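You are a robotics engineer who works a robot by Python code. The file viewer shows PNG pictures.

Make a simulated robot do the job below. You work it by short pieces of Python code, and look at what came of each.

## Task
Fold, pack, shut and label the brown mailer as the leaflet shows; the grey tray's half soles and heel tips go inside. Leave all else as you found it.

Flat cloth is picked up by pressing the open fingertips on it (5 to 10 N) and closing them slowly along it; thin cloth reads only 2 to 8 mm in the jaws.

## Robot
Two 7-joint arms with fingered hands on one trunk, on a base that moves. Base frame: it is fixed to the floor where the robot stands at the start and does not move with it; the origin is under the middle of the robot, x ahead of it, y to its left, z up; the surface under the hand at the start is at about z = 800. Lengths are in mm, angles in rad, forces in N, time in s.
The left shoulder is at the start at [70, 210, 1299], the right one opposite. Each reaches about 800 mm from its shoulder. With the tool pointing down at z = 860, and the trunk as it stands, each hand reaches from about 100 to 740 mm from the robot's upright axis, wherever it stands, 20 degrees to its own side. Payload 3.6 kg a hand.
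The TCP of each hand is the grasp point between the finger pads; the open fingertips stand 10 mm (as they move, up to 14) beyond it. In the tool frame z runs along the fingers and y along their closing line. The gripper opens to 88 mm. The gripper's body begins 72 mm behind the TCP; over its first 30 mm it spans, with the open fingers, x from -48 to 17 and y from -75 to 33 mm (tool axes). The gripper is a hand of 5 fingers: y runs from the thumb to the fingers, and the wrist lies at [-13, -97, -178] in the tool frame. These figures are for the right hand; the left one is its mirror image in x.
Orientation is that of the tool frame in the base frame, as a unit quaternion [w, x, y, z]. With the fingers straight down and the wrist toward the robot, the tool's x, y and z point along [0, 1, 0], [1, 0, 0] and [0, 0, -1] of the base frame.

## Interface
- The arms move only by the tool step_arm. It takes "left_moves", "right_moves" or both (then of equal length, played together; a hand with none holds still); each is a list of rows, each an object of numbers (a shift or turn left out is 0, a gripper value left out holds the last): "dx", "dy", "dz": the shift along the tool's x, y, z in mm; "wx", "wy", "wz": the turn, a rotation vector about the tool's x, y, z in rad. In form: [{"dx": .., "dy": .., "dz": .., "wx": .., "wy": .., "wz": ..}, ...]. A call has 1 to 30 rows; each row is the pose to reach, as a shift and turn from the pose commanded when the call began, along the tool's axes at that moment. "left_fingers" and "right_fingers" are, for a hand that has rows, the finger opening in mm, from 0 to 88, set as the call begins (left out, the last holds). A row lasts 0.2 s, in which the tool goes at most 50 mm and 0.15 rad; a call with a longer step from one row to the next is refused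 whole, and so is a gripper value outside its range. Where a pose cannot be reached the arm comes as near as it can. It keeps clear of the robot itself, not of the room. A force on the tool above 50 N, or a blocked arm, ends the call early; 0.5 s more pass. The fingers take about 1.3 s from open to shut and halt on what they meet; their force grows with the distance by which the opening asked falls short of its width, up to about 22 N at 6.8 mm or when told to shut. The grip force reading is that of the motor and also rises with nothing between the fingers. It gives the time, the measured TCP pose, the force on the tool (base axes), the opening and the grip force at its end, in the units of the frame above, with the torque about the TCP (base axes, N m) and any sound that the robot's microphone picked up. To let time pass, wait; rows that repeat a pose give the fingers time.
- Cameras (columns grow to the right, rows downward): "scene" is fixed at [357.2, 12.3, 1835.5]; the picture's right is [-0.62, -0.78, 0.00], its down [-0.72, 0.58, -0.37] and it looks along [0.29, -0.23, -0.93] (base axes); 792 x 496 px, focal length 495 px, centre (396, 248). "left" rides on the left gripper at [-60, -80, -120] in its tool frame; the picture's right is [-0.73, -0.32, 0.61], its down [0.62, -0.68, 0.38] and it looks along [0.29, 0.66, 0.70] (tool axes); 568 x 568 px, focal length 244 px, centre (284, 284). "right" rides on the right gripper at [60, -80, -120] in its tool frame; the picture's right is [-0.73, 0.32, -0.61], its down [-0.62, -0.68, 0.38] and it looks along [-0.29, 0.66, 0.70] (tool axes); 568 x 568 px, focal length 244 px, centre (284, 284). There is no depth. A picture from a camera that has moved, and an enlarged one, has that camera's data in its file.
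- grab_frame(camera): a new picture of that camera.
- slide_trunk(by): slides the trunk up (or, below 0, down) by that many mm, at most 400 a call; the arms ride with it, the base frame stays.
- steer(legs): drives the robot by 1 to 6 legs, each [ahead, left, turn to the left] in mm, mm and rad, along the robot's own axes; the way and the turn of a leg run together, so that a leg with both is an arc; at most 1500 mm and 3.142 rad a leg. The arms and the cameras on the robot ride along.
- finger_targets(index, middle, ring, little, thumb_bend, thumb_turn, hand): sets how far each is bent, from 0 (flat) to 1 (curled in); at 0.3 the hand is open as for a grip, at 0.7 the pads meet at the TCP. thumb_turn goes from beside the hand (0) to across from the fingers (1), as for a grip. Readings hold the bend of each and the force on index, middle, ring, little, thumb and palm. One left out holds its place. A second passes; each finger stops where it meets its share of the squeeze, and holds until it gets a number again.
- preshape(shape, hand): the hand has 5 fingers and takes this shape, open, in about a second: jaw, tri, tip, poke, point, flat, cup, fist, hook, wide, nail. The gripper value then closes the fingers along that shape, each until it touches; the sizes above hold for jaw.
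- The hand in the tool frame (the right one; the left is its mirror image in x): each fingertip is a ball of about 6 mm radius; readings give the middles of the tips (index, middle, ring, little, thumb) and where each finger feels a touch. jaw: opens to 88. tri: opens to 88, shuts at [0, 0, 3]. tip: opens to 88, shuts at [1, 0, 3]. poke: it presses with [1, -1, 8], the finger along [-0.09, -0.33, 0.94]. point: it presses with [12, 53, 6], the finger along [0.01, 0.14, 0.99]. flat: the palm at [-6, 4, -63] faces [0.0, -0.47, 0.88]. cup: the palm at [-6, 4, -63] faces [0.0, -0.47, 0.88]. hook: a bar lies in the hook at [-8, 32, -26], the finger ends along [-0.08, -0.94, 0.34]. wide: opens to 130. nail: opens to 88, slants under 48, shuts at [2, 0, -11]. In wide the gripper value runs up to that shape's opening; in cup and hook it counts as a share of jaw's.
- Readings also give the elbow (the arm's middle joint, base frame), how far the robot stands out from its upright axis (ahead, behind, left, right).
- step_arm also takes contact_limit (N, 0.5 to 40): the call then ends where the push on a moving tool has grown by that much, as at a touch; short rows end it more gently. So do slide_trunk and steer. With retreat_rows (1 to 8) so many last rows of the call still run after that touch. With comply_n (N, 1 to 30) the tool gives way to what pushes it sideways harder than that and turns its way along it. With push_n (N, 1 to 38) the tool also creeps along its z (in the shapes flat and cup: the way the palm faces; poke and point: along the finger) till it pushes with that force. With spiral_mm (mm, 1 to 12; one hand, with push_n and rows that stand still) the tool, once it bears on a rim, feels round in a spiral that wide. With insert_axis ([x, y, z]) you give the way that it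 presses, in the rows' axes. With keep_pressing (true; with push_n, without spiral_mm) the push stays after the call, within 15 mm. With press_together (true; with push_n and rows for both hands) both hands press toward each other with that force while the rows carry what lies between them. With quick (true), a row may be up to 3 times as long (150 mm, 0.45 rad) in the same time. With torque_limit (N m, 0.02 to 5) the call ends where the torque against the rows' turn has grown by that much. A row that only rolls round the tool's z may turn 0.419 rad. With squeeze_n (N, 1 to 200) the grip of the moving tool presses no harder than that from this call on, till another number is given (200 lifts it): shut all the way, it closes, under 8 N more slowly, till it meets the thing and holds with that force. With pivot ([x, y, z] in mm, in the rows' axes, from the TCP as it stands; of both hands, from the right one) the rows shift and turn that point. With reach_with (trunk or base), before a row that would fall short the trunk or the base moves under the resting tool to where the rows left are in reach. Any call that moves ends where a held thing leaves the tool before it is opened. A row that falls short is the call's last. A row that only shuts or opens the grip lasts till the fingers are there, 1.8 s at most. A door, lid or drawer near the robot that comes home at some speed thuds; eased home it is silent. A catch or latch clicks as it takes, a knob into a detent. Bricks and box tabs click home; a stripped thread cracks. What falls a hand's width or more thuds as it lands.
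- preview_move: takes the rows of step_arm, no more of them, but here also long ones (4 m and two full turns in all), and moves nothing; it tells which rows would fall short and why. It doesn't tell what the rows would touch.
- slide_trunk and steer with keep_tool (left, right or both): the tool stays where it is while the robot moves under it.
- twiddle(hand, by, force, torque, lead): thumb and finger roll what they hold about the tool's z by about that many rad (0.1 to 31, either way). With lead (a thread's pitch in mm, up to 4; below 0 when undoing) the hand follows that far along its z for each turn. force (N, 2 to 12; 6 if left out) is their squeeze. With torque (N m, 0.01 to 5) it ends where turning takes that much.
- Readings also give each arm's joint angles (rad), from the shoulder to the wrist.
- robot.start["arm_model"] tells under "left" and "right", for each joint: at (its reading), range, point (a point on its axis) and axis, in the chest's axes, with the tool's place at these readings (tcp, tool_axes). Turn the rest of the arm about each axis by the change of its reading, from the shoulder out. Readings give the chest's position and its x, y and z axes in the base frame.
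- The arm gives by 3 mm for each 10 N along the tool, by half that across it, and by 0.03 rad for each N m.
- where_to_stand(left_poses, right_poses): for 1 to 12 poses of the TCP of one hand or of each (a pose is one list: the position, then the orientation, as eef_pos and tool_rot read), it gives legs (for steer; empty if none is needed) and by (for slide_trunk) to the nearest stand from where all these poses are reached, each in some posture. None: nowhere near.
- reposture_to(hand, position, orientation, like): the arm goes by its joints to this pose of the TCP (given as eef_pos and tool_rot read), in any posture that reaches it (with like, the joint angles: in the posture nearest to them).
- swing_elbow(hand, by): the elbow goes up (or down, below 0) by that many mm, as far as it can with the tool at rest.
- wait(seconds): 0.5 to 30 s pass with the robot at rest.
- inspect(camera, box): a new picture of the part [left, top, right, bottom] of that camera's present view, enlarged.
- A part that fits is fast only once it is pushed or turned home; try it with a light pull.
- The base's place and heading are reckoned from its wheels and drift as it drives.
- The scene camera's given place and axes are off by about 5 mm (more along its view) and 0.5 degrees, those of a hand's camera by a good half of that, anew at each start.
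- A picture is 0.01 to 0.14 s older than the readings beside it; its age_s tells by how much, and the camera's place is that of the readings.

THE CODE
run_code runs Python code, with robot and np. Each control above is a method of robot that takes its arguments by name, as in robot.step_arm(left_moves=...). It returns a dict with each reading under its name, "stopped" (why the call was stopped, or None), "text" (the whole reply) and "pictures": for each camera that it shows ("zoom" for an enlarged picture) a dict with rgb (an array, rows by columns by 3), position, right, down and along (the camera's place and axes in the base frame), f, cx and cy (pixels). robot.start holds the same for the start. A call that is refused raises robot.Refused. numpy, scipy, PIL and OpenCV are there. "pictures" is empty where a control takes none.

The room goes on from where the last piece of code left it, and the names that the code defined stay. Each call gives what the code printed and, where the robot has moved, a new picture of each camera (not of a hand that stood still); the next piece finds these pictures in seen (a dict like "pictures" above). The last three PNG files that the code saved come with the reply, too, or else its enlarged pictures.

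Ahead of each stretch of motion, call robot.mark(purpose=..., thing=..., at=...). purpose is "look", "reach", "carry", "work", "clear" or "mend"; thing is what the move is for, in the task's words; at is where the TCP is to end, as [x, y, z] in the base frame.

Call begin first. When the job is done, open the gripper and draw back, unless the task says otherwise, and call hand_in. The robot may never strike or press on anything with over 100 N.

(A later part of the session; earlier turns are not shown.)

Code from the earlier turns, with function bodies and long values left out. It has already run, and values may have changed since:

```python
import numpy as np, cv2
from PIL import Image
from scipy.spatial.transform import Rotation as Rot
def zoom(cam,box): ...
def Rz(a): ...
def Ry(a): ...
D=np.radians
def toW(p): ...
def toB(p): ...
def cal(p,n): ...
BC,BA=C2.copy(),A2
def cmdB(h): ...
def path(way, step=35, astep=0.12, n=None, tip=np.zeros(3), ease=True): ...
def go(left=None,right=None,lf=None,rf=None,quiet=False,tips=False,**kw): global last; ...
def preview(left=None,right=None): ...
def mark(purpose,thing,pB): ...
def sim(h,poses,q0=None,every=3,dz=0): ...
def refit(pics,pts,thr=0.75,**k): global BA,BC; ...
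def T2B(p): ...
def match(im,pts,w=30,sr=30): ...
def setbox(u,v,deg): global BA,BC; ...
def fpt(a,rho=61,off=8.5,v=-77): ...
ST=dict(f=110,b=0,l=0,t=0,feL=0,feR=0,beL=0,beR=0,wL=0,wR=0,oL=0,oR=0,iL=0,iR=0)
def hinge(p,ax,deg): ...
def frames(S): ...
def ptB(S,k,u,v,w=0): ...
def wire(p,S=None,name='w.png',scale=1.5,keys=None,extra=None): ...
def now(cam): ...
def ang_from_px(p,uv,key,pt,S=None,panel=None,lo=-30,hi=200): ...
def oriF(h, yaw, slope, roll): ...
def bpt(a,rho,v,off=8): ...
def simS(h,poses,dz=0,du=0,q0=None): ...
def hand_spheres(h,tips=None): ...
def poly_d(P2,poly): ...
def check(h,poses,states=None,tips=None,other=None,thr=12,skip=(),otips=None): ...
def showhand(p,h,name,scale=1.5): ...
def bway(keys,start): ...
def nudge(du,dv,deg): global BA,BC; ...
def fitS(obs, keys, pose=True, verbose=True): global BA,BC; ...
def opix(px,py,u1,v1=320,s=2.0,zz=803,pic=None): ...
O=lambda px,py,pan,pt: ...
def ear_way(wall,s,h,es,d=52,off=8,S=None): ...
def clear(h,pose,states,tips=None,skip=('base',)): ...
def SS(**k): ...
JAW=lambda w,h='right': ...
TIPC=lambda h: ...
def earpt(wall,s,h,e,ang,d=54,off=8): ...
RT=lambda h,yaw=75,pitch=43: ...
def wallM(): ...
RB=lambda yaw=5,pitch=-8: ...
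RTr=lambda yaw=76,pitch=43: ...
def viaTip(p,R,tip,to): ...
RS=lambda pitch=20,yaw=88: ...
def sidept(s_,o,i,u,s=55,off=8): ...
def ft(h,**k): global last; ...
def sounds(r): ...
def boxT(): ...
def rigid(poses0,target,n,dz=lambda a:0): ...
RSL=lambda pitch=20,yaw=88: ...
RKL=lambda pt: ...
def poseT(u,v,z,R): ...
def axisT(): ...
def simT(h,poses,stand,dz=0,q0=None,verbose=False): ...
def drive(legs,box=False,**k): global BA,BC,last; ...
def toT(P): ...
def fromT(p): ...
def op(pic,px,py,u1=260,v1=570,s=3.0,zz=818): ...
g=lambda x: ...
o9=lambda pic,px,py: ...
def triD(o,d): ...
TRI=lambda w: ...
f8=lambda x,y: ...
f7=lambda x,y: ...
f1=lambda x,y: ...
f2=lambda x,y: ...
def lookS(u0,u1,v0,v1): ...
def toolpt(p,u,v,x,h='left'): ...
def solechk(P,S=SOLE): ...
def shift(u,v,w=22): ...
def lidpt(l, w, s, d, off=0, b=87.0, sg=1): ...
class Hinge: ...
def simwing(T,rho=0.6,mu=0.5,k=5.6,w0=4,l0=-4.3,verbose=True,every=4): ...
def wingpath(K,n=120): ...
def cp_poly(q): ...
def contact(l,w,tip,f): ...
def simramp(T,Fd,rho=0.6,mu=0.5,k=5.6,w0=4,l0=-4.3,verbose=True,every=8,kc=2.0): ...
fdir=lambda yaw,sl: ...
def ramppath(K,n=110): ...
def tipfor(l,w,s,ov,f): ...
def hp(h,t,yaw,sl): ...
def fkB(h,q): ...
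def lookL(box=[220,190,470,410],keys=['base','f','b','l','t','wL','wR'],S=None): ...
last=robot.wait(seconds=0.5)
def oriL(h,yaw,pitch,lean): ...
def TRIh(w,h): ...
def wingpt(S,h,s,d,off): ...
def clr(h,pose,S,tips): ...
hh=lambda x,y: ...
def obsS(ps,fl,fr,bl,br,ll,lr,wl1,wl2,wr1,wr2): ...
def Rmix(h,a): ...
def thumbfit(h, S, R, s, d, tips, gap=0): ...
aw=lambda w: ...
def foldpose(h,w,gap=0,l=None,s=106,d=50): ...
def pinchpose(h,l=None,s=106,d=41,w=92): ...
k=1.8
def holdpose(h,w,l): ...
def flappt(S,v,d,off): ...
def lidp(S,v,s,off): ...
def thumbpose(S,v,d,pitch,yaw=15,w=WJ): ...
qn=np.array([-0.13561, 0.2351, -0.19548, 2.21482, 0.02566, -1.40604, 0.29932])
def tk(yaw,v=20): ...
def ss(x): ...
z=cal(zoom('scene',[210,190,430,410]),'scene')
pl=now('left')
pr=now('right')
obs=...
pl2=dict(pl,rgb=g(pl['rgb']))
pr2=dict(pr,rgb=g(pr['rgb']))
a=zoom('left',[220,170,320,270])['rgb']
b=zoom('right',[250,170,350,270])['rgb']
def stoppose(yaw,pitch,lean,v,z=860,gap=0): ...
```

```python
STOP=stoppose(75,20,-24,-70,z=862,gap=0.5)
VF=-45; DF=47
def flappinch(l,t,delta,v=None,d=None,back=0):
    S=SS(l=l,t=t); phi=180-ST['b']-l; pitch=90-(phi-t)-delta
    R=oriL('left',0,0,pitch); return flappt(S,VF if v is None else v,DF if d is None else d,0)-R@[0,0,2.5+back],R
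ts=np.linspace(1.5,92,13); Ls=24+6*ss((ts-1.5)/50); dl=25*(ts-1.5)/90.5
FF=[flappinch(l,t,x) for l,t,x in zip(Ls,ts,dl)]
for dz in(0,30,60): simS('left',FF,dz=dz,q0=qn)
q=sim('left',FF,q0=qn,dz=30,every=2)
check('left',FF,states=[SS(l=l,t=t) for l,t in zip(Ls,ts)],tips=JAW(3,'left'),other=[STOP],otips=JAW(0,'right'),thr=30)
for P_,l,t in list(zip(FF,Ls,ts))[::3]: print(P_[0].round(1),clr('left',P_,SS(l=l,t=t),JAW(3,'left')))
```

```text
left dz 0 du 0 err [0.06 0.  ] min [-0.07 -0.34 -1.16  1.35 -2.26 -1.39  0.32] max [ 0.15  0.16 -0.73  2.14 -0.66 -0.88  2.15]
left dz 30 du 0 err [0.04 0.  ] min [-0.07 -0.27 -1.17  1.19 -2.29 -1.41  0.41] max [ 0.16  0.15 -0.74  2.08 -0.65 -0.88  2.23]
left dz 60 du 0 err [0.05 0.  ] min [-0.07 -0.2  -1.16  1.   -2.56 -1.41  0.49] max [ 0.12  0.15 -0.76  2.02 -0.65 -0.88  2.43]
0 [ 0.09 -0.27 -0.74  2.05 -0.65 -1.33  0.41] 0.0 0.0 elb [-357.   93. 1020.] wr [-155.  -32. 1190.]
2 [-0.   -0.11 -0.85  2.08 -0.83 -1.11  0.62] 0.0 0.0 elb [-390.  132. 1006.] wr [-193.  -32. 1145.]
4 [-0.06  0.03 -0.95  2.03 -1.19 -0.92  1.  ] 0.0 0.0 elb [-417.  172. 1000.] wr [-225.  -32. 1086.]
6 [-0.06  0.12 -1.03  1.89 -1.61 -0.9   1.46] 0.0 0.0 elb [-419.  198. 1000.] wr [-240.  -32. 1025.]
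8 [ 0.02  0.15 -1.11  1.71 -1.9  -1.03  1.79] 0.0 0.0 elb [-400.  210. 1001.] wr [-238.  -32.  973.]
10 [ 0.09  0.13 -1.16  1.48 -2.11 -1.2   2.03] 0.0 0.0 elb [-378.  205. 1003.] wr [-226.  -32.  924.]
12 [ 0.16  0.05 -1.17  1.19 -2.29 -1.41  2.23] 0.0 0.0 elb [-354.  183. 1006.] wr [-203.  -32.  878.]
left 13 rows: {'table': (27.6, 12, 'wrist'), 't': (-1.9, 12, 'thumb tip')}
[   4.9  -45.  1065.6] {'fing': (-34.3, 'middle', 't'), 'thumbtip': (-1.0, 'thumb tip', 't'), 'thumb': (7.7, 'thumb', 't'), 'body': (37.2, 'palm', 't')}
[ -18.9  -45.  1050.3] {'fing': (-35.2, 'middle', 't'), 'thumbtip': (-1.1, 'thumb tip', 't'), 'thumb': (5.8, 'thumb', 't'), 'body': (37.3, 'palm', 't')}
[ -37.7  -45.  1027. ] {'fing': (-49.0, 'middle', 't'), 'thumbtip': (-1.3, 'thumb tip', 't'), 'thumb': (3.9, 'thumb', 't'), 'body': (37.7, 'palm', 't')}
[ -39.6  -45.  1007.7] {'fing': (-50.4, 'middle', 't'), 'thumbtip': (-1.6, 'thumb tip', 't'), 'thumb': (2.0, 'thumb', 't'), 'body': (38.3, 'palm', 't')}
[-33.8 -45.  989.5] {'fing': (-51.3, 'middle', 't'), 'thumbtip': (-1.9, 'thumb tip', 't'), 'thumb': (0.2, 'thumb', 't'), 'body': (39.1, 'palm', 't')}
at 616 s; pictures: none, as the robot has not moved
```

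```python
VF=-35
def flappinch(l,t,delta,v=None,d=None,back=0,slant=28):
    S=SS(l=l,t=t); phi=180-ST['b']-l; pitch=90-(phi-t)-delta
    R=oriL('left',0,0,pitch)@Ry(-D(slant)); p=flappt(S,VF if v is None else v,DF if d is None else d,0)-R@[3,0,2.5]
    return p-oriL('left',0,0,pitch)[:,2]*back,R
ts=np.linspace(1.5,90,13); Ls=24+6*ss((ts-1.5)/50); dl=22*(ts-1.5)/88.5
FF=[flappinch(l,t,x) for l,t,x in zip(Ls,ts,dl)]
print(FF[0][1].round(2))
q=sim('left',FF,q0=qn,dz=0,every=2)
check('left',FF,states=[SS(l=l,t=t) for l,t in zip(Ls,ts)],tips=JAW(3,'left'),other=[STOP],otips=JAW(0,'right'),thr=40)
pL,RL=cmdB('left'); pR,RR=cmdB('right')
pre=flappinch(24,1.5,0,back=38)
def Rint(Ra,Rb,a): return Ra@Rot.from_rotvec(a*Rot.from_matrix(Ra.T@Rb).as_rotvec()).as_matrix()
wayL=[(pL,RL),(np.array([-62,95,925.]),Rint(RL,pre[1],0.08)),(np.array([-82,60,1020.]),Rint(RL,pre[1],0.5)),(np.array([-62,5,1103.]),Rint(RL,pre[1],0.85)),pre,FF[0]]
wayR=[(pR,RR),(np.array([-50,-108,912.]),RR),(np.array([-45,-175,925.]),Rint(RR,STOP[1],0.2)),(np.array([40,-195,915.]),Rint(RR,STOP[1],0.6)),(np.array([118,-140,885.]),Rint(RR,STOP[1],0.95)),(STOP[0]+[12,-6,4],STOP[1]),STOP]
n=max(len(path(wayL)),len(path(wayR))); print(n,len(path(wayL)),len(path(wayR)))
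AL=path(wayL,n=n); AR=path(wayR,n=n)
check('left',AL,tips=JAW(44,'left'),other=AR,otips=JAW(20,'right'),thr=25)
check('right',AR[:10],tips=JAW(48,'right'),other=AL,otips=JAW(44,'left'),thr=25)
check('right',AR,tips=JAW(0,'right'),other=AL,otips=JAW(44,'left'),thr=25)
q=sim('left',AL,every=3); sim('left',FF,q0=q,every=3); sim('right',AR,every=3)
preview(AL,AR)
preview(AL+FF[1:],AR+[STOP]*12)
```

```text
[[ 0.19  0.92  0.35]
 [ 0.88  0.   -0.47]
 [-0.43  0.4  -0.81]]
0 [ 0.24  0.08 -0.66  2.21 -0.   -1.22  0.72] 0.0 0.0 elb [-322.  203.  985.] wr [-144.   58. 1167.]
2 [ 0.15  0.22 -0.78  2.25 -0.23 -0.93  0.86] 0.0 0.0 elb [-355.  242.  981.] wr [-177.   58. 1124.]
4 [-0.01  0.27 -0.8   2.2  -0.6  -0.57  1.01] 0.0 0.0 elb [-407.  249.  976.] wr [-205.   58. 1069.]
6 [-0.3   0.05 -0.57  2.07 -1.1  -0.02  1.2 ] 0.0 0.0 elb [-482.  178.  977.] wr [-217.   58. 1013.]
8 [-0.36 -0.07 -0.45  1.9  -0.58  0.38  0.54] 0.0 0.0 elb [-493.  143.  983.] wr [-213.   58.  965.]
10 [-0.23  0.03 -0.53  1.7  -0.15  0.65  0.12] 0.0 0.0 elb [-462.  177.  973.] wr [-199.   58.  920.]
12 [-0.06  0.11 -0.68  1.47  0.07  0.95 -0.09] 0.0 0.0 elb [-413.  203.  970.] wr [-176.   58.  879.]
left 13 rows: {'table': (28.7, 12, 'wrist'), 'f': (33.5, 12, 'flange'), 'l': (30.0, 12, 'ring tip'), 't': (-3.5, 12, 'ring tip')}
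22 22 21
left 22 rows: {'t': (8.4, 21, 'little')}
right 10 rows: {'wR': (14.9, 8, 'middle')}
right 22 rows: {'b': (0.6, 21, 'thumb tip'), 'l': (3.9, 21, 'index tip'), 'beR': (19.7, 21, 'thumb'), 'wR': (14.9, 21, 'thumb'), 'oR': (20.9, 21, 'thumb'), 'sR': (20.8, 21, 'thumb'), 'iR': (20.8, 21, 'thumb')}
0 [ 0.62  0.92 -1.66  2.   -1.34 -0.63  0.74] 0.0 0.0 elb [-323.  425. 1106.] wr [-220.  193.  961.]
3 [ 0.3   0.94 -1.29  2.18 -1.11 -0.54  0.6 ] 0.0 0.0 elb [-376.  425. 1086.] wr [-244.  178.  998.]
6 [ 0.21  0.92 -1.15  2.33 -0.79 -0.62  0.53] 0.0 0.0 elb [-388.  419. 1077.] wr [-252.  162. 1041.]
9 [ 0.18  0.84 -1.03  2.47 -0.48 -0.78  0.52] 0.0 0.0 elb [-387.  403. 1060.] wr [-252.  144. 1089.]
11 [ 0.22  0.74 -0.97  2.51 -0.3  -0.92  0.57] 6.9 0.0 elb [-369.  383. 1045.] wr [-243.  130. 1120.]
12 [ 0.31  0.7  -0.99  2.51 -0.23 -1.01  0.65] 14.7 0.01 elb [-346.  374. 1043.] wr [-232.  121. 1137.]
13 [ 0.4   0.65 -1.01  2.51 -0.15 -1.12  0.74] 19.2 0.01 elb [-320.  365. 1045.] wr [-223.  112. 1156.]
14 [ 0.48  0.6  -1.01  2.51 -0.08 -1.21  0.83] 19.2 0.0 elb [-297.  354. 1048.] wr [-215.  103. 1174.]
15 [ 0.53  0.55 -1.    2.51 -0.03 -1.29  0.91] 15.0 0.0 elb [-282.  343. 1049.] wr [-212.   96. 1189.]
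16 [ 0.53  0.5  -0.99  2.51 -0.01 -1.35  0.97] 7.2 0.0 elb [-276.  331. 1044.] wr [-211.   90. 1197.]
18 [ 0.58  0.39 -0.98  2.39  0.03 -1.37  1.11] 0.0 0.0 elb [-253.  300. 1042.] wr [-182.   65. 1201.]
21 [ 0.65  0.42 -1.07  2.21  0.04 -1.21  1.3 ] 0.0 0.0 elb [-242.  310. 1055.] wr [-144.   58. 1167.]
0 [ 0.65  0.42 -1.07  2.21  0.04 -1.21  1.3 ] 0.0 0.0 elb [-243.  310. 1055.] wr [-144.   58. 1167.]
3 [ 0.24  0.38 -0.97  2.24 -0.49 -0.85  1.19] 0.0 0.0 elb [-342.  289.  997.] wr [-193.   58. 1098.]
6 [-0.13  0.26 -0.77  2.07 -1.46 -0.3   1.71] 0.0 0.0 elb [-441.  243.  976.] wr [-217.   58. 1013.]
9 [ 0.34  0.48 -1.35  1.81 -1.88 -0.95  2.29] 0.0 0.0 elb [-330.  315. 1011.] wr [-207.   58.  942.]
12 [ 0.44  0.38 -1.47  1.47 -2.17 -1.25  2.49] 0.0 0.0 elb [-299.  289. 1012.] wr [-176.   58.  879.]
0 [-0.46  0.49 -0.39  2.08 -0.52 -0.03 -0.72] 0.0 0.0 elb [-447. -376. 1020.] wr [-221. -203.  956.]
3 [-0.46  0.81 -0.37  2.2  -0.32 -0.18 -0.46] 0.0 0.0 elb [-412. -452. 1069.] wr [-208. -255.  998.]
6 [-0.26  1.12 -0.51  2.22 -0.05 -0.25 -0.17] 0.0 0.0 elb [-345. -501. 1131.] wr [-171. -287. 1033.]
9 [ 0.57  1.28 -1.24  2.05  0.74 -0.17 -0.38] 0.0 0.0 elb [-261. -506. 1188.] wr [ -93. -306. 1056.]
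12 [ 0.7   1.13 -1.17  1.75  1.84 -0.49 -1.18] 0.0 0.0 elb [-225. -481. 1167.] wr [  -5. -319. 1062.]
15 [ 0.68  0.78 -0.87  1.29  1.85 -0.97 -1.15] 0.0 0.0 elb [-180. -410. 1110.] wr [  87. -308. 1048.]
18 [ 0.84  0.54 -0.93  0.86  1.94 -1.16 -1.15] 0.0 0.0 elb [-134. -341. 1107.] wr [ 138. -278. 1020.]
21 [ 0.79  0.44 -0.93  0.89  1.89 -1.1  -1.05] 0.0 0.0 elb [-136. -315. 1089.] wr [ 125. -221.  997.]
left hand would fall short: row 12, 13, 14, 15, 16, 17, 18 (row 12: joint 4 at its end (1 is at the shoulder); short by 14.0 mm and 0.087 rad; another posture of the arm reaches the last pose; with reach_with the robot looks for a place from which the rows are in reach)
left fingertips at the last pose, as now bent (base frame): [[639.0, -96.0, 1079.0], [646.0, -85.0, 1074.0], [652.0, -73.0, 1070.0], [658.0, -57.0, 1074.0], [588.0, -75.0, 1054.0]]
right fingertips at the last pose, as now bent (base frame): [[705.0, -120.0, 868.0], [717.0, -128.0, 864.0], [727.0, -136.0, 861.0], [740.0, -146.0, 866.0], [670.0, -169.0, 855.0]]
left hand would fall short: row 11, 12, 13, 14, 15, 16 (row 11: joint 4 at its end (1 is at the shoulder); short by 14.0 mm and 0.087 rad; another posture of the arm reaches the last pose; with reach_with the robot looks for a place from which the rows are in reach)
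left fingertips at the last pose, as now bent (base frame): [[573.0, -74.0, 1021.0], [583.0, -64.0, 1023.0], [591.0, -52.0, 1023.0], [593.0, -35.0, 1025.0], [582.0, -73.0, 961.0]]
right fingertips at the last pose, as now bent (base frame): [[705.0, -120.0, 868.0], [717.0, -128.0, 864.0], [727.0, -136.0, 861.0], [740.0, -146.0, 866.0], [670.0, -169.0, 855.0]]
at 616 s; pictures: scene
```

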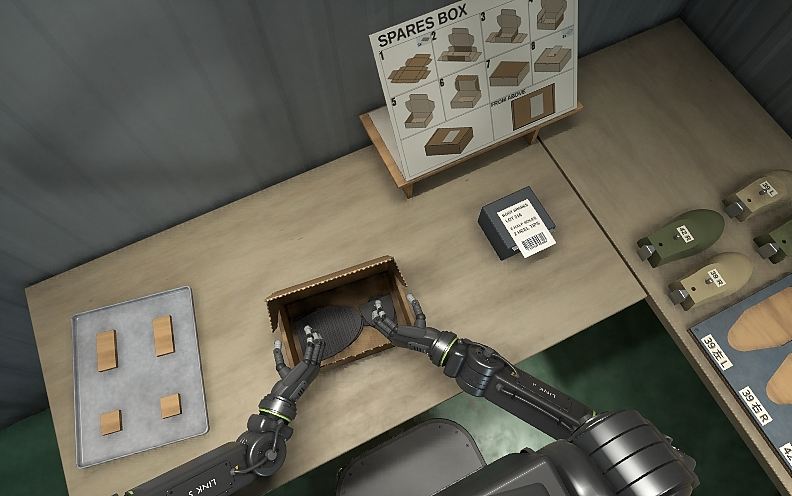

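```python
pre=flappinch(24,1.5,0,back=32)
wayL=[(pL,RL),(np.array([-55,90,928.]),Rint(RL,pre[1],0.15)),(np.array([-52,55,1000.]),Rint(RL,pre[1],0.68)),(np.array([-50,8,1075.]),Rint(RL,pre[1],0.97)),(np.array([-30,-24,1098.]),pre[1]),pre,FF[0]]
n=max(len(path(wayL)),len(path(wayR))); print(n,len(path(wayL)),len(path(wayR)))
AL=path(wayL,n=n); AR=path(wayR,n=n)
check('left',AL[:-3],tips=JAW(44,'left'),other=AR,otips=JAW(20,'right'),thr=25)
check('left',AL,tips=JAW(44,'left'),other=AR,otips=JAW(20,'right'),thr=25)
check('right',AR[:5],tips=JAW(48,'right'),thr=25)
check('right',AR[:5],tips=JAW(10,'right'),thr=25)
q=sim('left',AL,every=3)
preview(AL,AR)
preview(AL+FF[1:],AR+[STOP]*12)
```

```text
24 24 21
left 21 rows: {'t': (7.8, 17, 'ring')}
left 24 rows: {'t': (7.8, 17, 'ring')}
right 5 rows: {'wR': (18.8, 4, 'little tip')}
right 5 rows: {'wR': (23.7, 3, 'little tip')}
0 [ 0.64  0.9  -1.66  1.96 -1.34 -0.61  0.77] 0.0 0.0 elb [-317.  422. 1104.] wr [-209.  193.  957.]
3 [ 0.32  0.9  -1.29  2.1  -1.16 -0.51  0.67] 0.0 0.0 elb [-368.  418. 1079.] wr [-229.  179.  983.]
6 [ 0.24  0.87 -1.15  2.19 -0.88 -0.54  0.63] 0.0 0.0 elb [-379.  409. 1068.] wr [-228.  165. 1011.]
9 [ 0.2   0.82 -1.05  2.26 -0.61 -0.62  0.66] 0.0 0.0 elb [-381.  400. 1058.] wr [-224.  154. 1040.]
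12 [ 0.19  0.75 -0.95  2.34 -0.35 -0.75  0.71] 0.0 0.0 elb [-378.  385. 1045.] wr [-218.  142. 1074.]
15 [ 0.18  0.63 -0.84  2.41 -0.13 -0.94  0.77] 0.0 0.0 elb [-369.  357. 1026.] wr [-210.  129. 1116.]
18 [ 0.25  0.46 -0.78  2.46  0.01 -1.2   0.9 ] 0.0 0.0 elb [-339.  314. 1008.] wr [-202.  108. 1164.]
21 [ 0.54  0.33 -0.92  2.33  0.06 -1.35  1.14] 0.0 0.0 elb [-258.  285. 1032.] wr [-167.   62. 1198.]
23 [ 0.58  0.38 -1.    2.21  0.03 -1.21  1.22] 0.0 0.0 elb [-254.  299. 1041.] wr [-144.   58. 1167.]
every row is in reach
left fingertips at the last pose, as now bent (base frame): [[639.0, -96.0, 1079.0], [646.0, -85.0, 1074.0], [652.0, -73.0, 1070.0], [658.0, -57.0, 1074.0], [588.0, -75.0, 1054.0]]
right fingertips at the last pose, as now bent (base frame): [[705.0, -120.0, 868.0], [717.0, -128.0, 864.0], [727.0, -136.0, 861.0], [740.0, -146.0, 866.0], [670.0, -169.0, 855.0]]
every row is in reach
left fingertips at the last pose, as now bent (base frame): [[573.0, -74.0, 1021.0], [583.0, -64.0, 1023.0], [591.0, -52.0, 1023.0], [593.0, -35.0, 1025.0], [582.0, -73.0, 961.0]]
right fingertips at the last pose, as now bent (base frame): [[705.0, -120.0, 868.0], [717.0, -128.0, 864.0], [727.0, -136.0, 861.0], [740.0, -146.0, 866.0], [670.0, -169.0, 855.0]]
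at 616 s; pictures: scene
```

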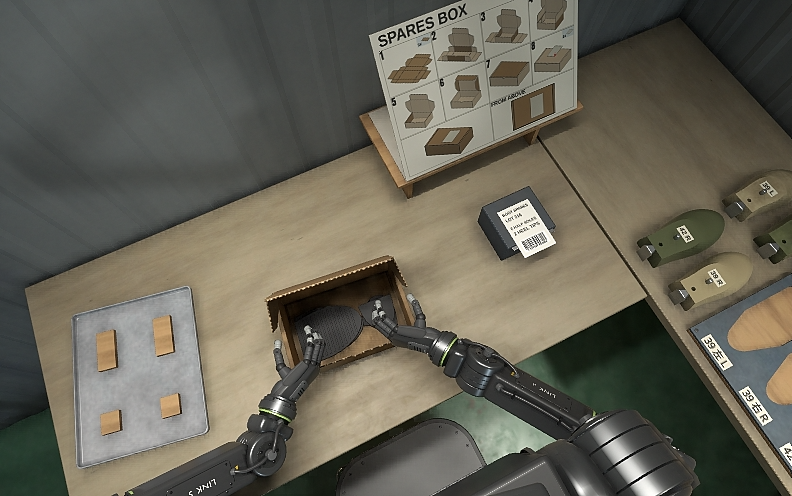

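```python
wayL=[(pL,RL),(np.array([-56,90,928.]),Rint(RL,pre[1],0.15)),(np.array([-54,55,1000.]),Rint(RL,pre[1],0.68)),(np.array([-54,10,1078.]),Rint(RL,pre[1],0.97)),(np.array([-32,-24,1105.]),pre[1]),(pre[0]+[-1,0,2],pre[1]),FF[0]]
AL=path(wayL,n=24); AR=path(wayR,n=24)
check('left',AL[:-3],tips=JAW(36,'left'),thr=25)
mark('reach','tuck flap',FF[0][0])
r=go(AL,AR,lf=36,rf=0,tips=True)
z=cal(zoom('scene',[210,190,430,410]),'scene')
wire(z,name='w.png',scale=1.8,keys=['l','t','wL','wR'])
```

```text
left 21 rows: {'t': (12.5, 17, 'ring')}
t=621.8 stopped=None
 left: pB=[   6.1  -37.6 1067.5] fB=[-0.4  0.2 -0.4] w=35.9 ff=[0.0, 0.0, 0.1, 0.0, 0.0, 0.0] q=[ 1.    0.53 -1.42  2.22  0.04 -1.2   1.69]
   tipsB=[(28.4, -43.9, 1076.8), (30.1, -30.5, 1071.2), (32.7, -17.4, 1067.7), (32.2, -0.7, 1071.4), (-16.5, -38.9, 1055.1)]
 right: pB=[ 97.8 -71.2 864. ] fB=[-1.1  0.1  0.5] w=0.0 ff=[0.0, 0.0, 0.0, 0.1, 0.0, 0.0] q=[ 0.96  0.51 -1.36  0.89  2.3  -0.95 -1.16]
   tipsB=[(93.0, -65.7, 863.3), (105.0, -71.2, 857.7), (119.1, -75.5, 855.6), (134.0, -80.5, 859.4), (97.1, -71.6, 863.6)]
  left joints allow a turn about the tool's z of: [4.887, -0.175]
  right joints allow a turn about the tool's z of: [0.524, -0.349]
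at 622 s; pictures: scene, right, left, w.png
```

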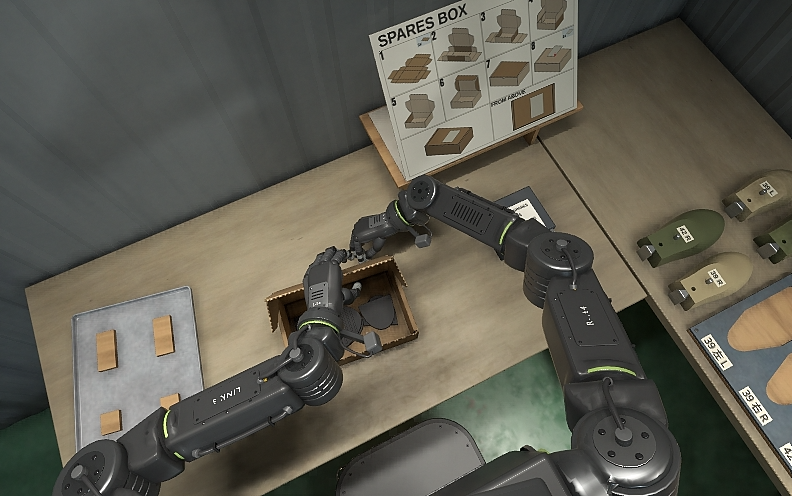

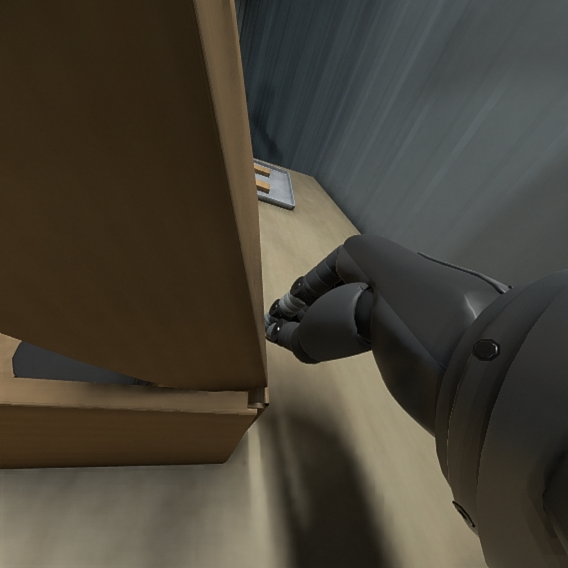

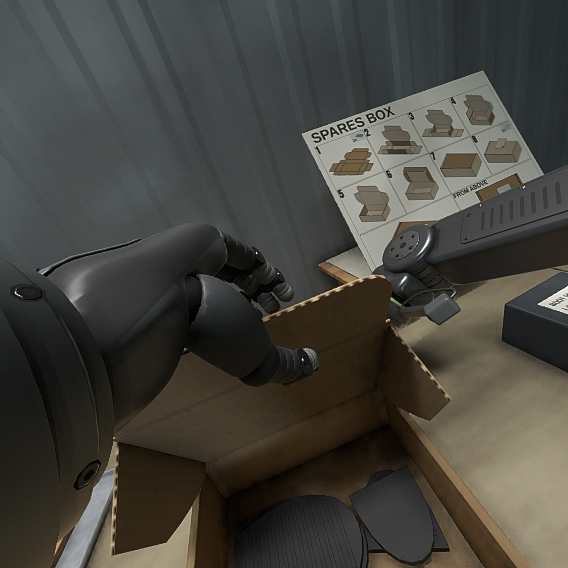

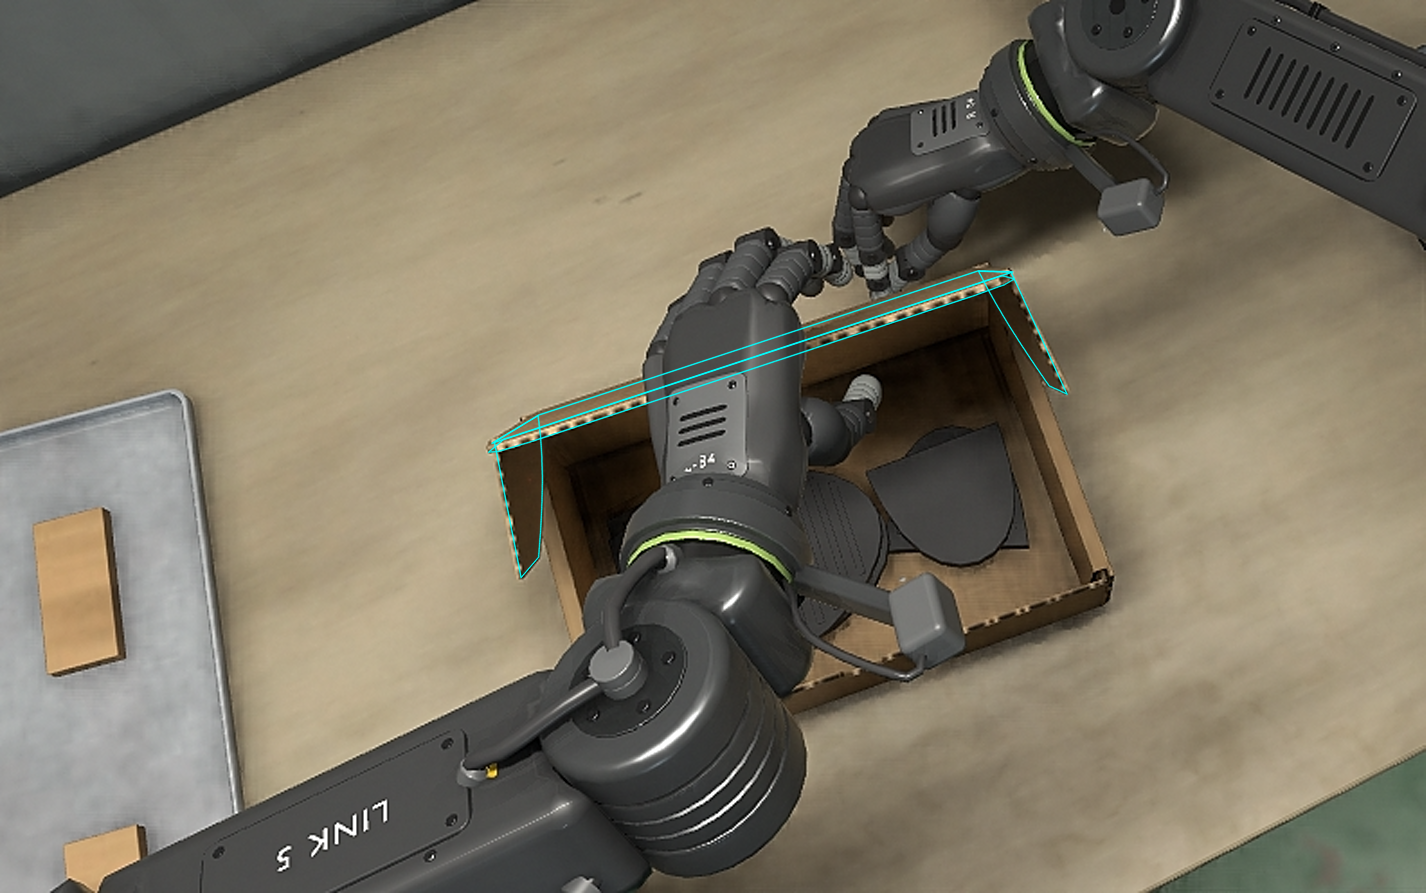

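```python
mark('work','tuck flap',FF[6][0])
r=go([FF[0]]*2,None,lf=0,squeeze_n=14,tips=True)
if abs(np.array(r['left_fingertips'])[[0,4],1].mean())<5:
    r=go(FF[1:7],None,tips=True)
    ST.update(l=Ls[6],t=ts[6])
z=cal(zoom('scene',[210,190,430,410]),'scene')
wire(z,name='w.png',scale=1.8,keys=['l','t','wL','wR'])
```

```text
t=624.5 stopped=None
 left: pB=[   6.4  -37.7 1067.3] fB=[0.7 0.4 0.2] w=0.3 ff=[6.2, 3.3, 1.8, 2.5, 13.5, 0.0] q=[ 1.    0.53 -1.43  2.22  0.04 -1.2   1.68]
   tipsB=[(8.4, -44.3, 1068.6), (12.1, -30.8, 1062.1), (13.2, -17.7, 1059.1), (11.5, -0.6, 1061.2), (-0.3, -38.8, 1062.2)]
 right: pB=[ 97.2 -70.5 864.5] fB=[-0.9  0.3  0.1] w=0.0 ff=[0.0, 0.0, 0.1, 0.0, 0.1, 0.0] q=[ 0.96  0.52 -1.36  0.9   2.29 -0.95 -1.16]
   tipsB=[(92.3, -65.0, 863.8), (104.3, -70.5, 858.2), (118.5, -74.8, 856.1), (133.4, -79.7, 859.9), (96.4, -70.9, 864.1)]
  left_mean force: [0.43, 0.12, 0.22]
  left_touch: [[-6.4, 0.0, 3.3], [8.9, -1.4, 3.5], [22.7, -0.7, -0.2], [35.6, -1.3, -10.3], [0.5, -3.6, 1.4]]
  right_mean force: [0.0, -0.07, 0.28]
  left joints allow a turn about the tool's z of: [4.887, -0.175]
t=626.2 stopped=None
 left: pB=[ -38.4  -36.9 1033.8] fB=[ 1.5 -2.5  8.6] w=0.3 ff=[8.3, 5.5, 3.8, 4.2, 12.2, 0.1] q=[ 0.68  0.56 -1.65  2.08 -1.22 -1.11  1.99]
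   tipsB=[(-35.0, -39.2, 1035.3), (-29.9, -31.1, 1034.2), (-27.1, -17.5, 1032.0), (-30.0, -0.2, 1032.9), (-40.0, -38.4, 1027.1)]
 right: pB=[ 97.2 -71.  864.5] fB=[ 0.1 -0.3  0. ] w=0.0 ff=[0.0, 0.0, 0.1, 0.1, 0.0, 0.1] q=[ 0.96  0.51 -1.36  0.89  2.29 -0.95 -1.16]
   tipsB=[(92.4, -65.5, 863.8), (104.4, -71.0, 858.2), (118.6, -75.3, 856.1), (133.4, -80.3, 860.0), (96.5, -71.4, 864.1)]
  left_touch: [[-1.2, 0.5, 3.7], [8.1, 0.8, 4.4], [22.8, 1.4, 1.1], [36.2, 0.2, -9.8], [-1.5, -3.2, 1.9]]
  left joints allow a turn about the tool's z of: [3.316, -1.571]
at 626 s; pictures: scene, left, w.png
```

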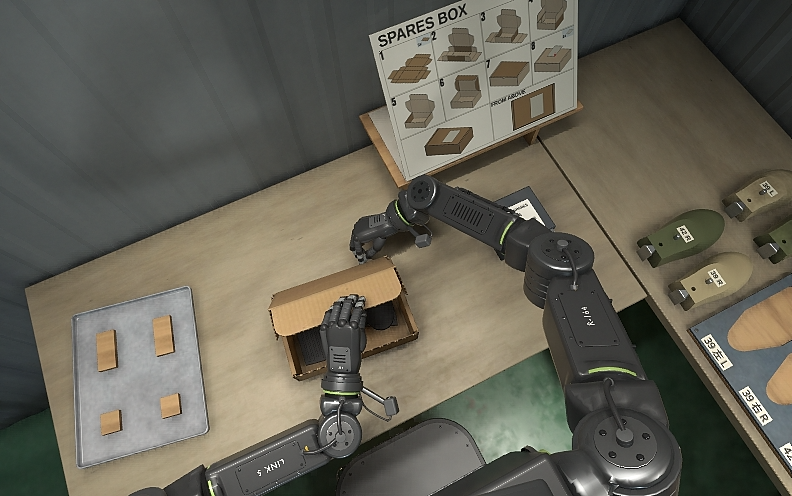

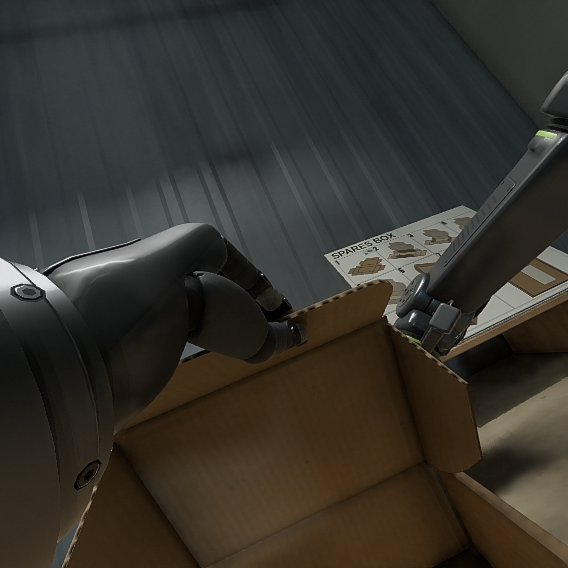

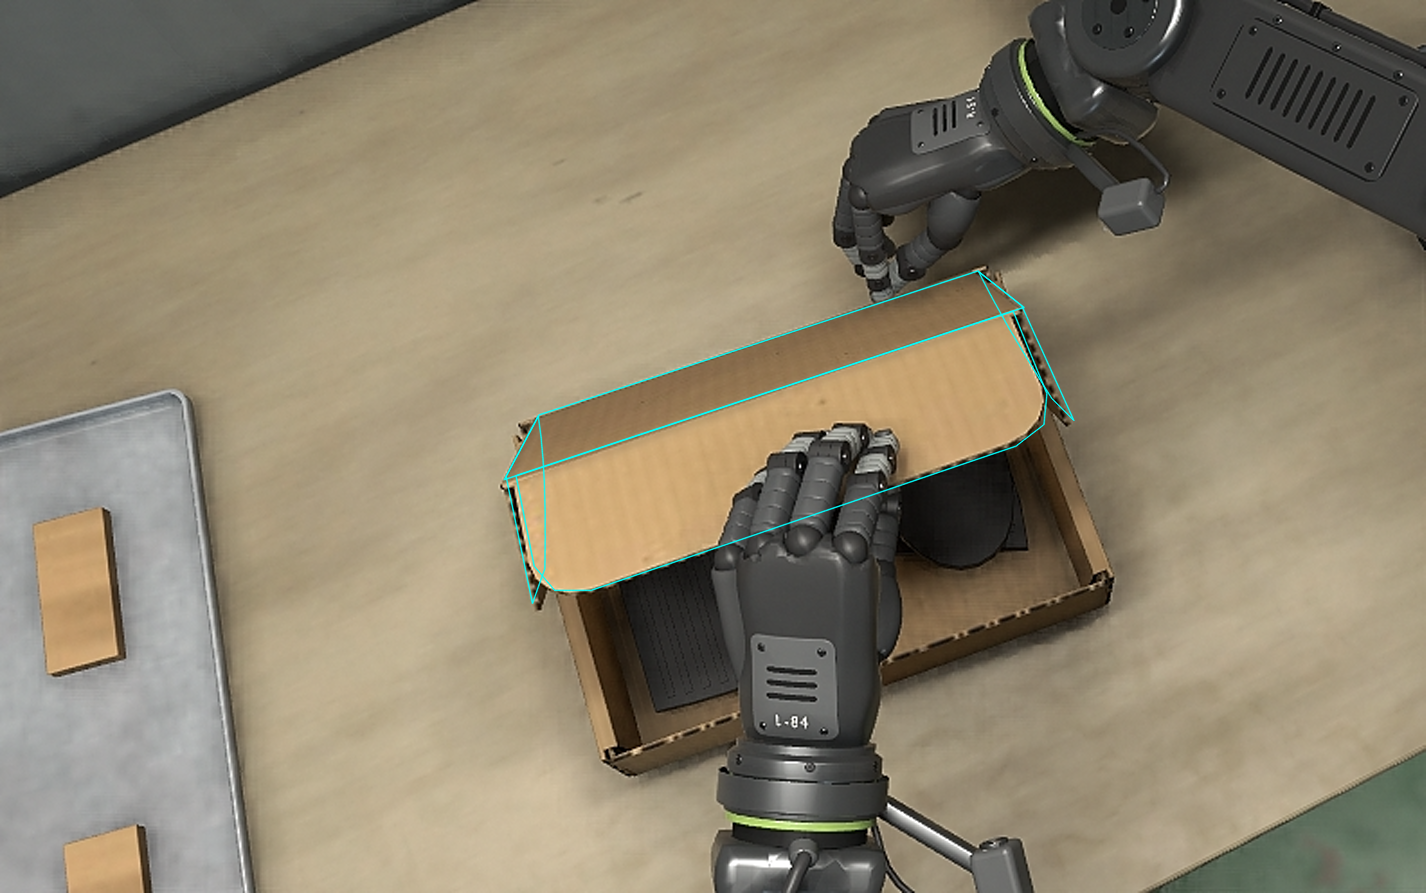

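```python
print(r['left_ft_torque'] if 'left_ft_torque' in r else [k_ for k_ in r if 'torq' in k_])
pr=now('right'); pl=now('left')
wire(dict(pr,rgb=g(pr['rgb'])),name='r.png',scale=1.8,keys=['l','t','wR','oR','b','sR'])
a=zoom('right',[100,320,280,440])['rgb']; b=zoom('left',[400,410,520,530])['rgb']
Image.fromarray(np.hstack([g(a),g(b)])).save('b.png')
wire(dict(pl,rgb=g(pl['rgb'])),name='l.png',scale=1.8,keys=['l','t','wR','wL','sR','b'])
```

```text
[0.19, -0.2, -0.04]
at 626 s; pictures: r.png, b.png, l.png
```

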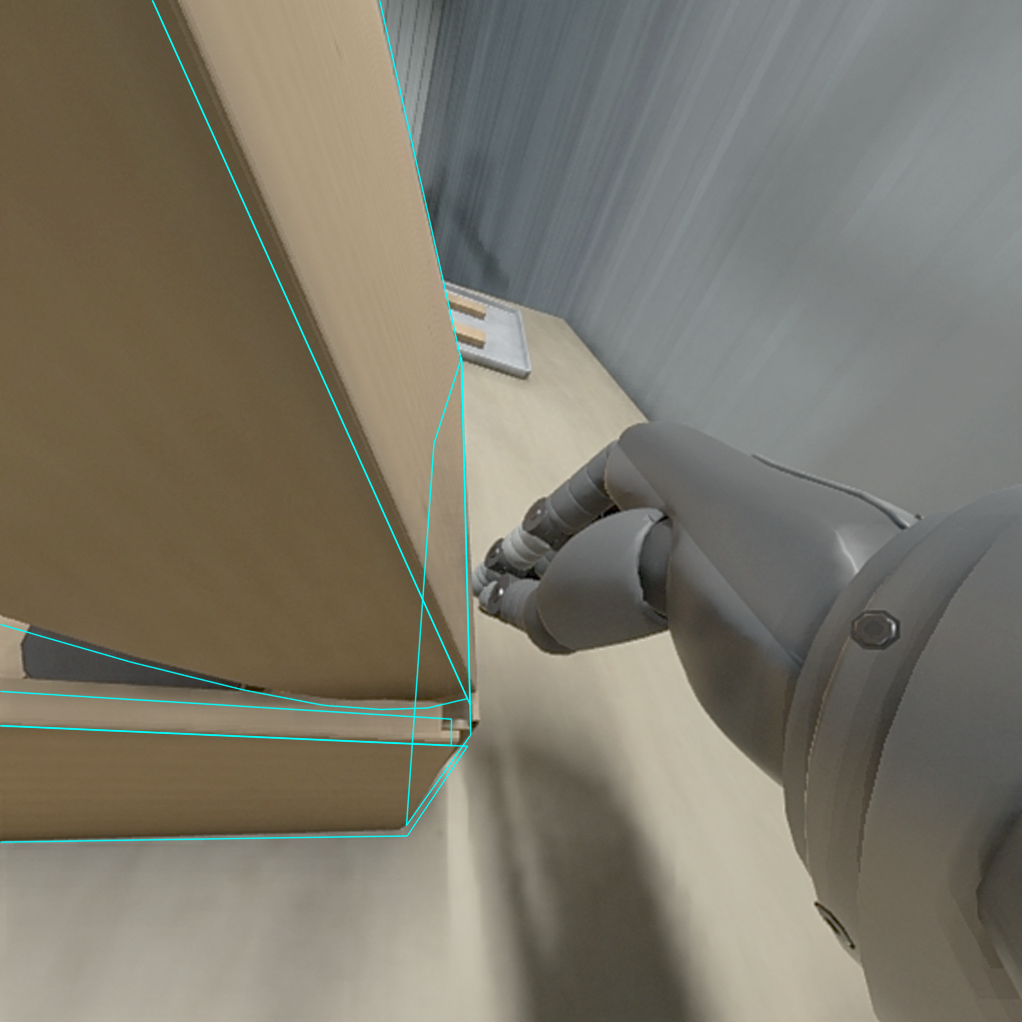

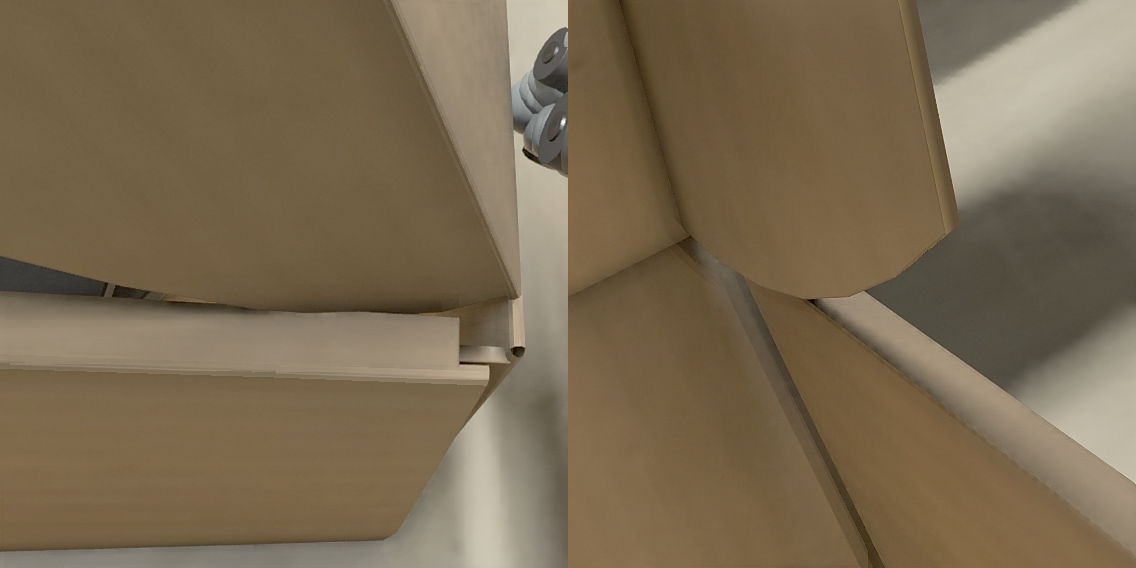

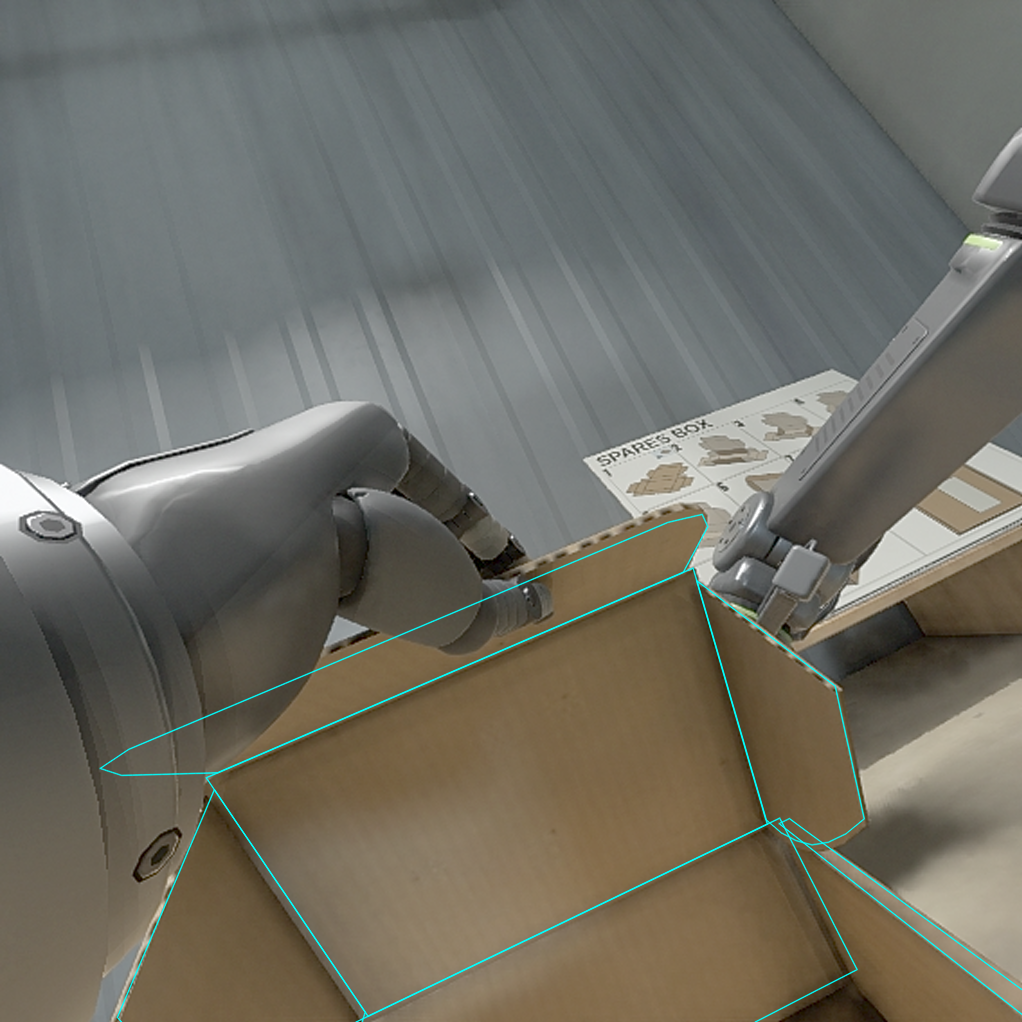

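```python
FF2=[flappinch(30.5+1.5*i/6,t,x) for i,(t,x) in enumerate(zip(ts[7:],dl[7:]))]
mark('work','tuck flap',FF2[-1][0])
r=go(FF2,None,tips=True)
ST.update(l=32,t=88,wL=83,wR=83)
def lidmom(r,h='left'):
    F=-(Rz(-BA)@np.array(r[h+'_ft_force'])); Tq=-(Rz(-BA)@np.array(r[h+'_ft_torque'])); p=toB(r[h+'_eef_pos'])
    H=ptB(ST,'l',152.2,0); K=ptB(ST,'l',311.7,0)
    f=lambda O:-(np.cross((p-O)/1000,F)+Tq)[1]
    print('closing moment at lid hinge',round(f(H),2),' at flap crease',round(f(K),2))
lidmom(r)
z=cal(zoom('scene',[210,190,430,410]),'scene')
wire(z,name='w.png',scale=1.8,keys=['l','t','wL','wR'])
```

```text
t=628.0 stopped=None
 left: pB=[-40.1 -36.5 991.8] fB=[-0.2 -2.4 10.5] w=0.3 ff=[4.6, 6.2, 5.5, 7.0, 13.5, 0.1] q=[ 0.48  0.38 -1.54  1.45 -2.15 -1.32  2.46]
   tipsB=[(-40.9, -43.6, 993.7), (-33.4, -30.8, 997.9), (-29.6, -16.6, 999.0), (-32.8, -1.2, 996.9), (-35.5, -38.0, 983.4)]
 right: pB=[ 96.9 -71.1 864.9] fB=[-0.7 -0.4  0.5] w=0.0 ff=[0.0, 0.0, 0.1, 0.0, 0.0, 0.1] q=[ 0.96  0.51 -1.36  0.89  2.29 -0.95 -1.15]
   tipsB=[(92.0, -65.6, 864.2), (104.0, -71.1, 858.6), (118.2, -75.4, 856.6), (133.1, -80.4, 860.6), (96.1, -71.5, 864.5)]
  left_touch: [[-5.5, -2.0, 3.6], [9.8, 2.1, 7.6], [23.4, 2.0, 2.2], [38.3, 2.0, -6.9], [1.1, -4.2, -0.5]]
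  left joints allow a turn about the tool's z of: [2.443, -1.047]
closing moment at lid hinge 1.01  at flap crease 0.21
at 628 s; pictures: scene, left, w.png
```

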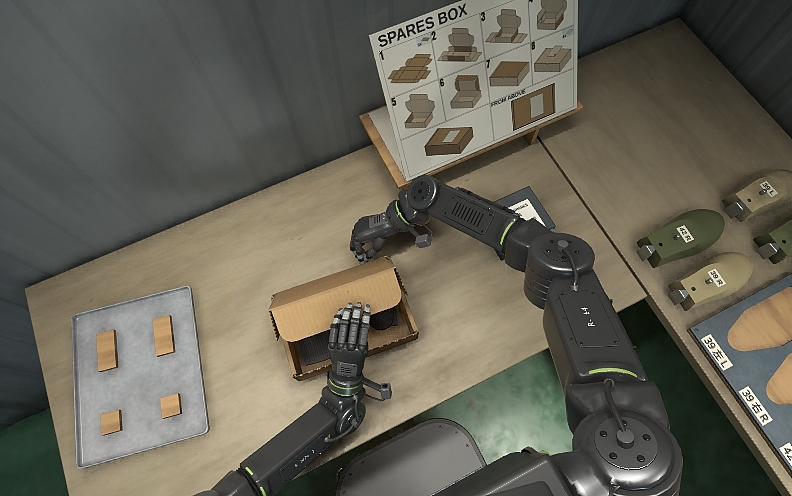

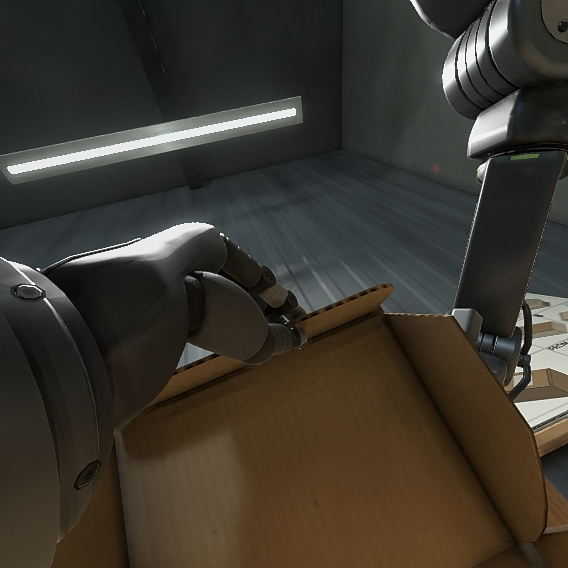

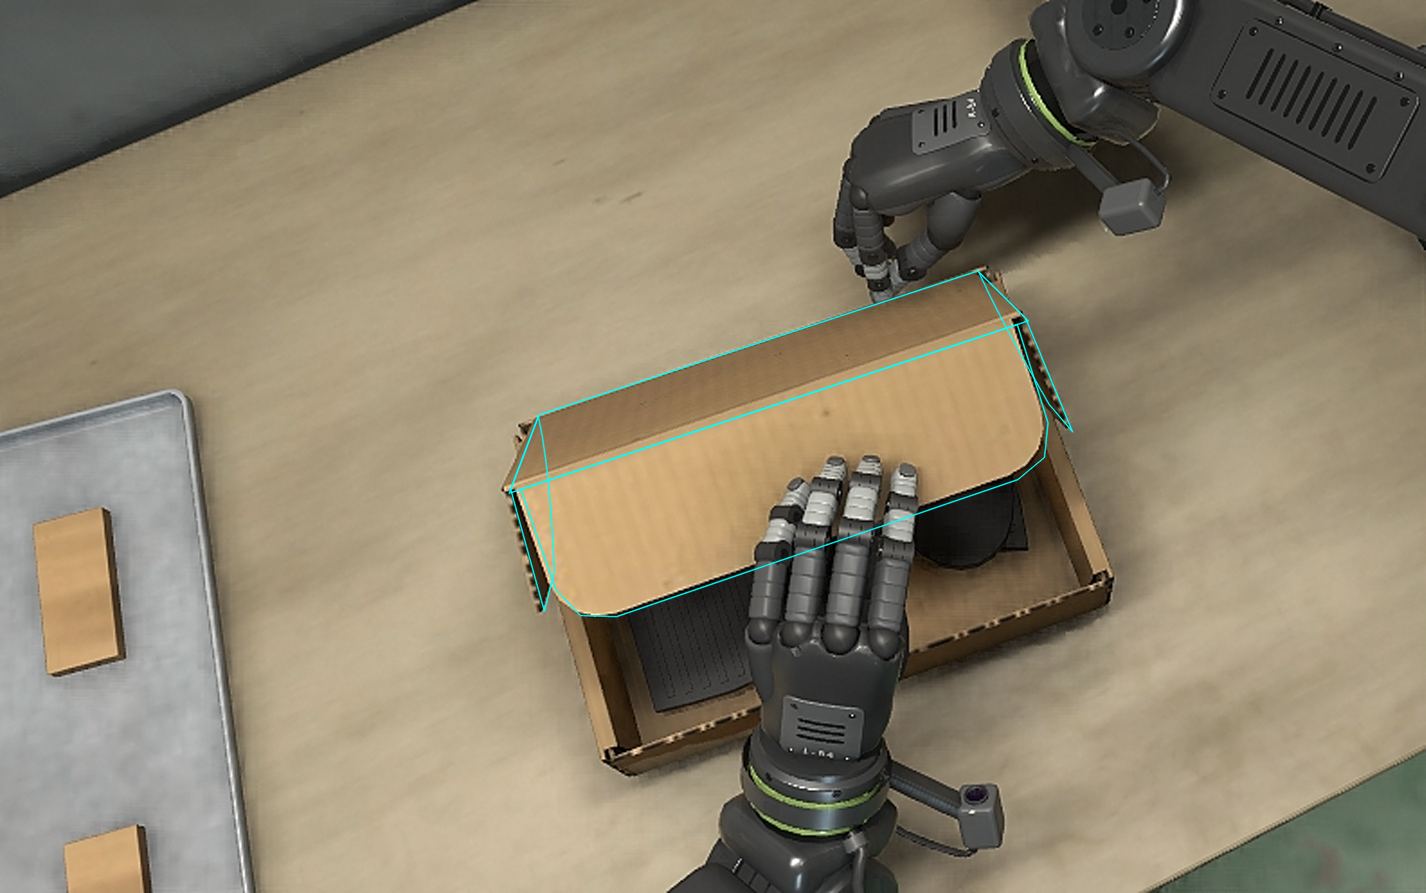

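```python
pr=now('right'); pl=now('left')
a=zoom('right',[110,355,205,415])['rgb']; b=zoom('right',[185,355,280,415])['rgb']
Image.fromarray(np.hstack([g(a),g(b)])).save('b.png')
za=cal(zoom('scene',[255,280,315,340]),'scene'); zb=cal(zoom('scene',[365,245,425,305]),'scene')
Image.fromarray(np.vstack([g(za['rgb']),g(zb['rgb'])])).save('a.png')
a=zoom('left',[468,468,568,568])['rgb']
Image.fromarray(g(a)).save('c.png')
```

```text
at 628 s; pictures: b.png, a.png, c.png
```

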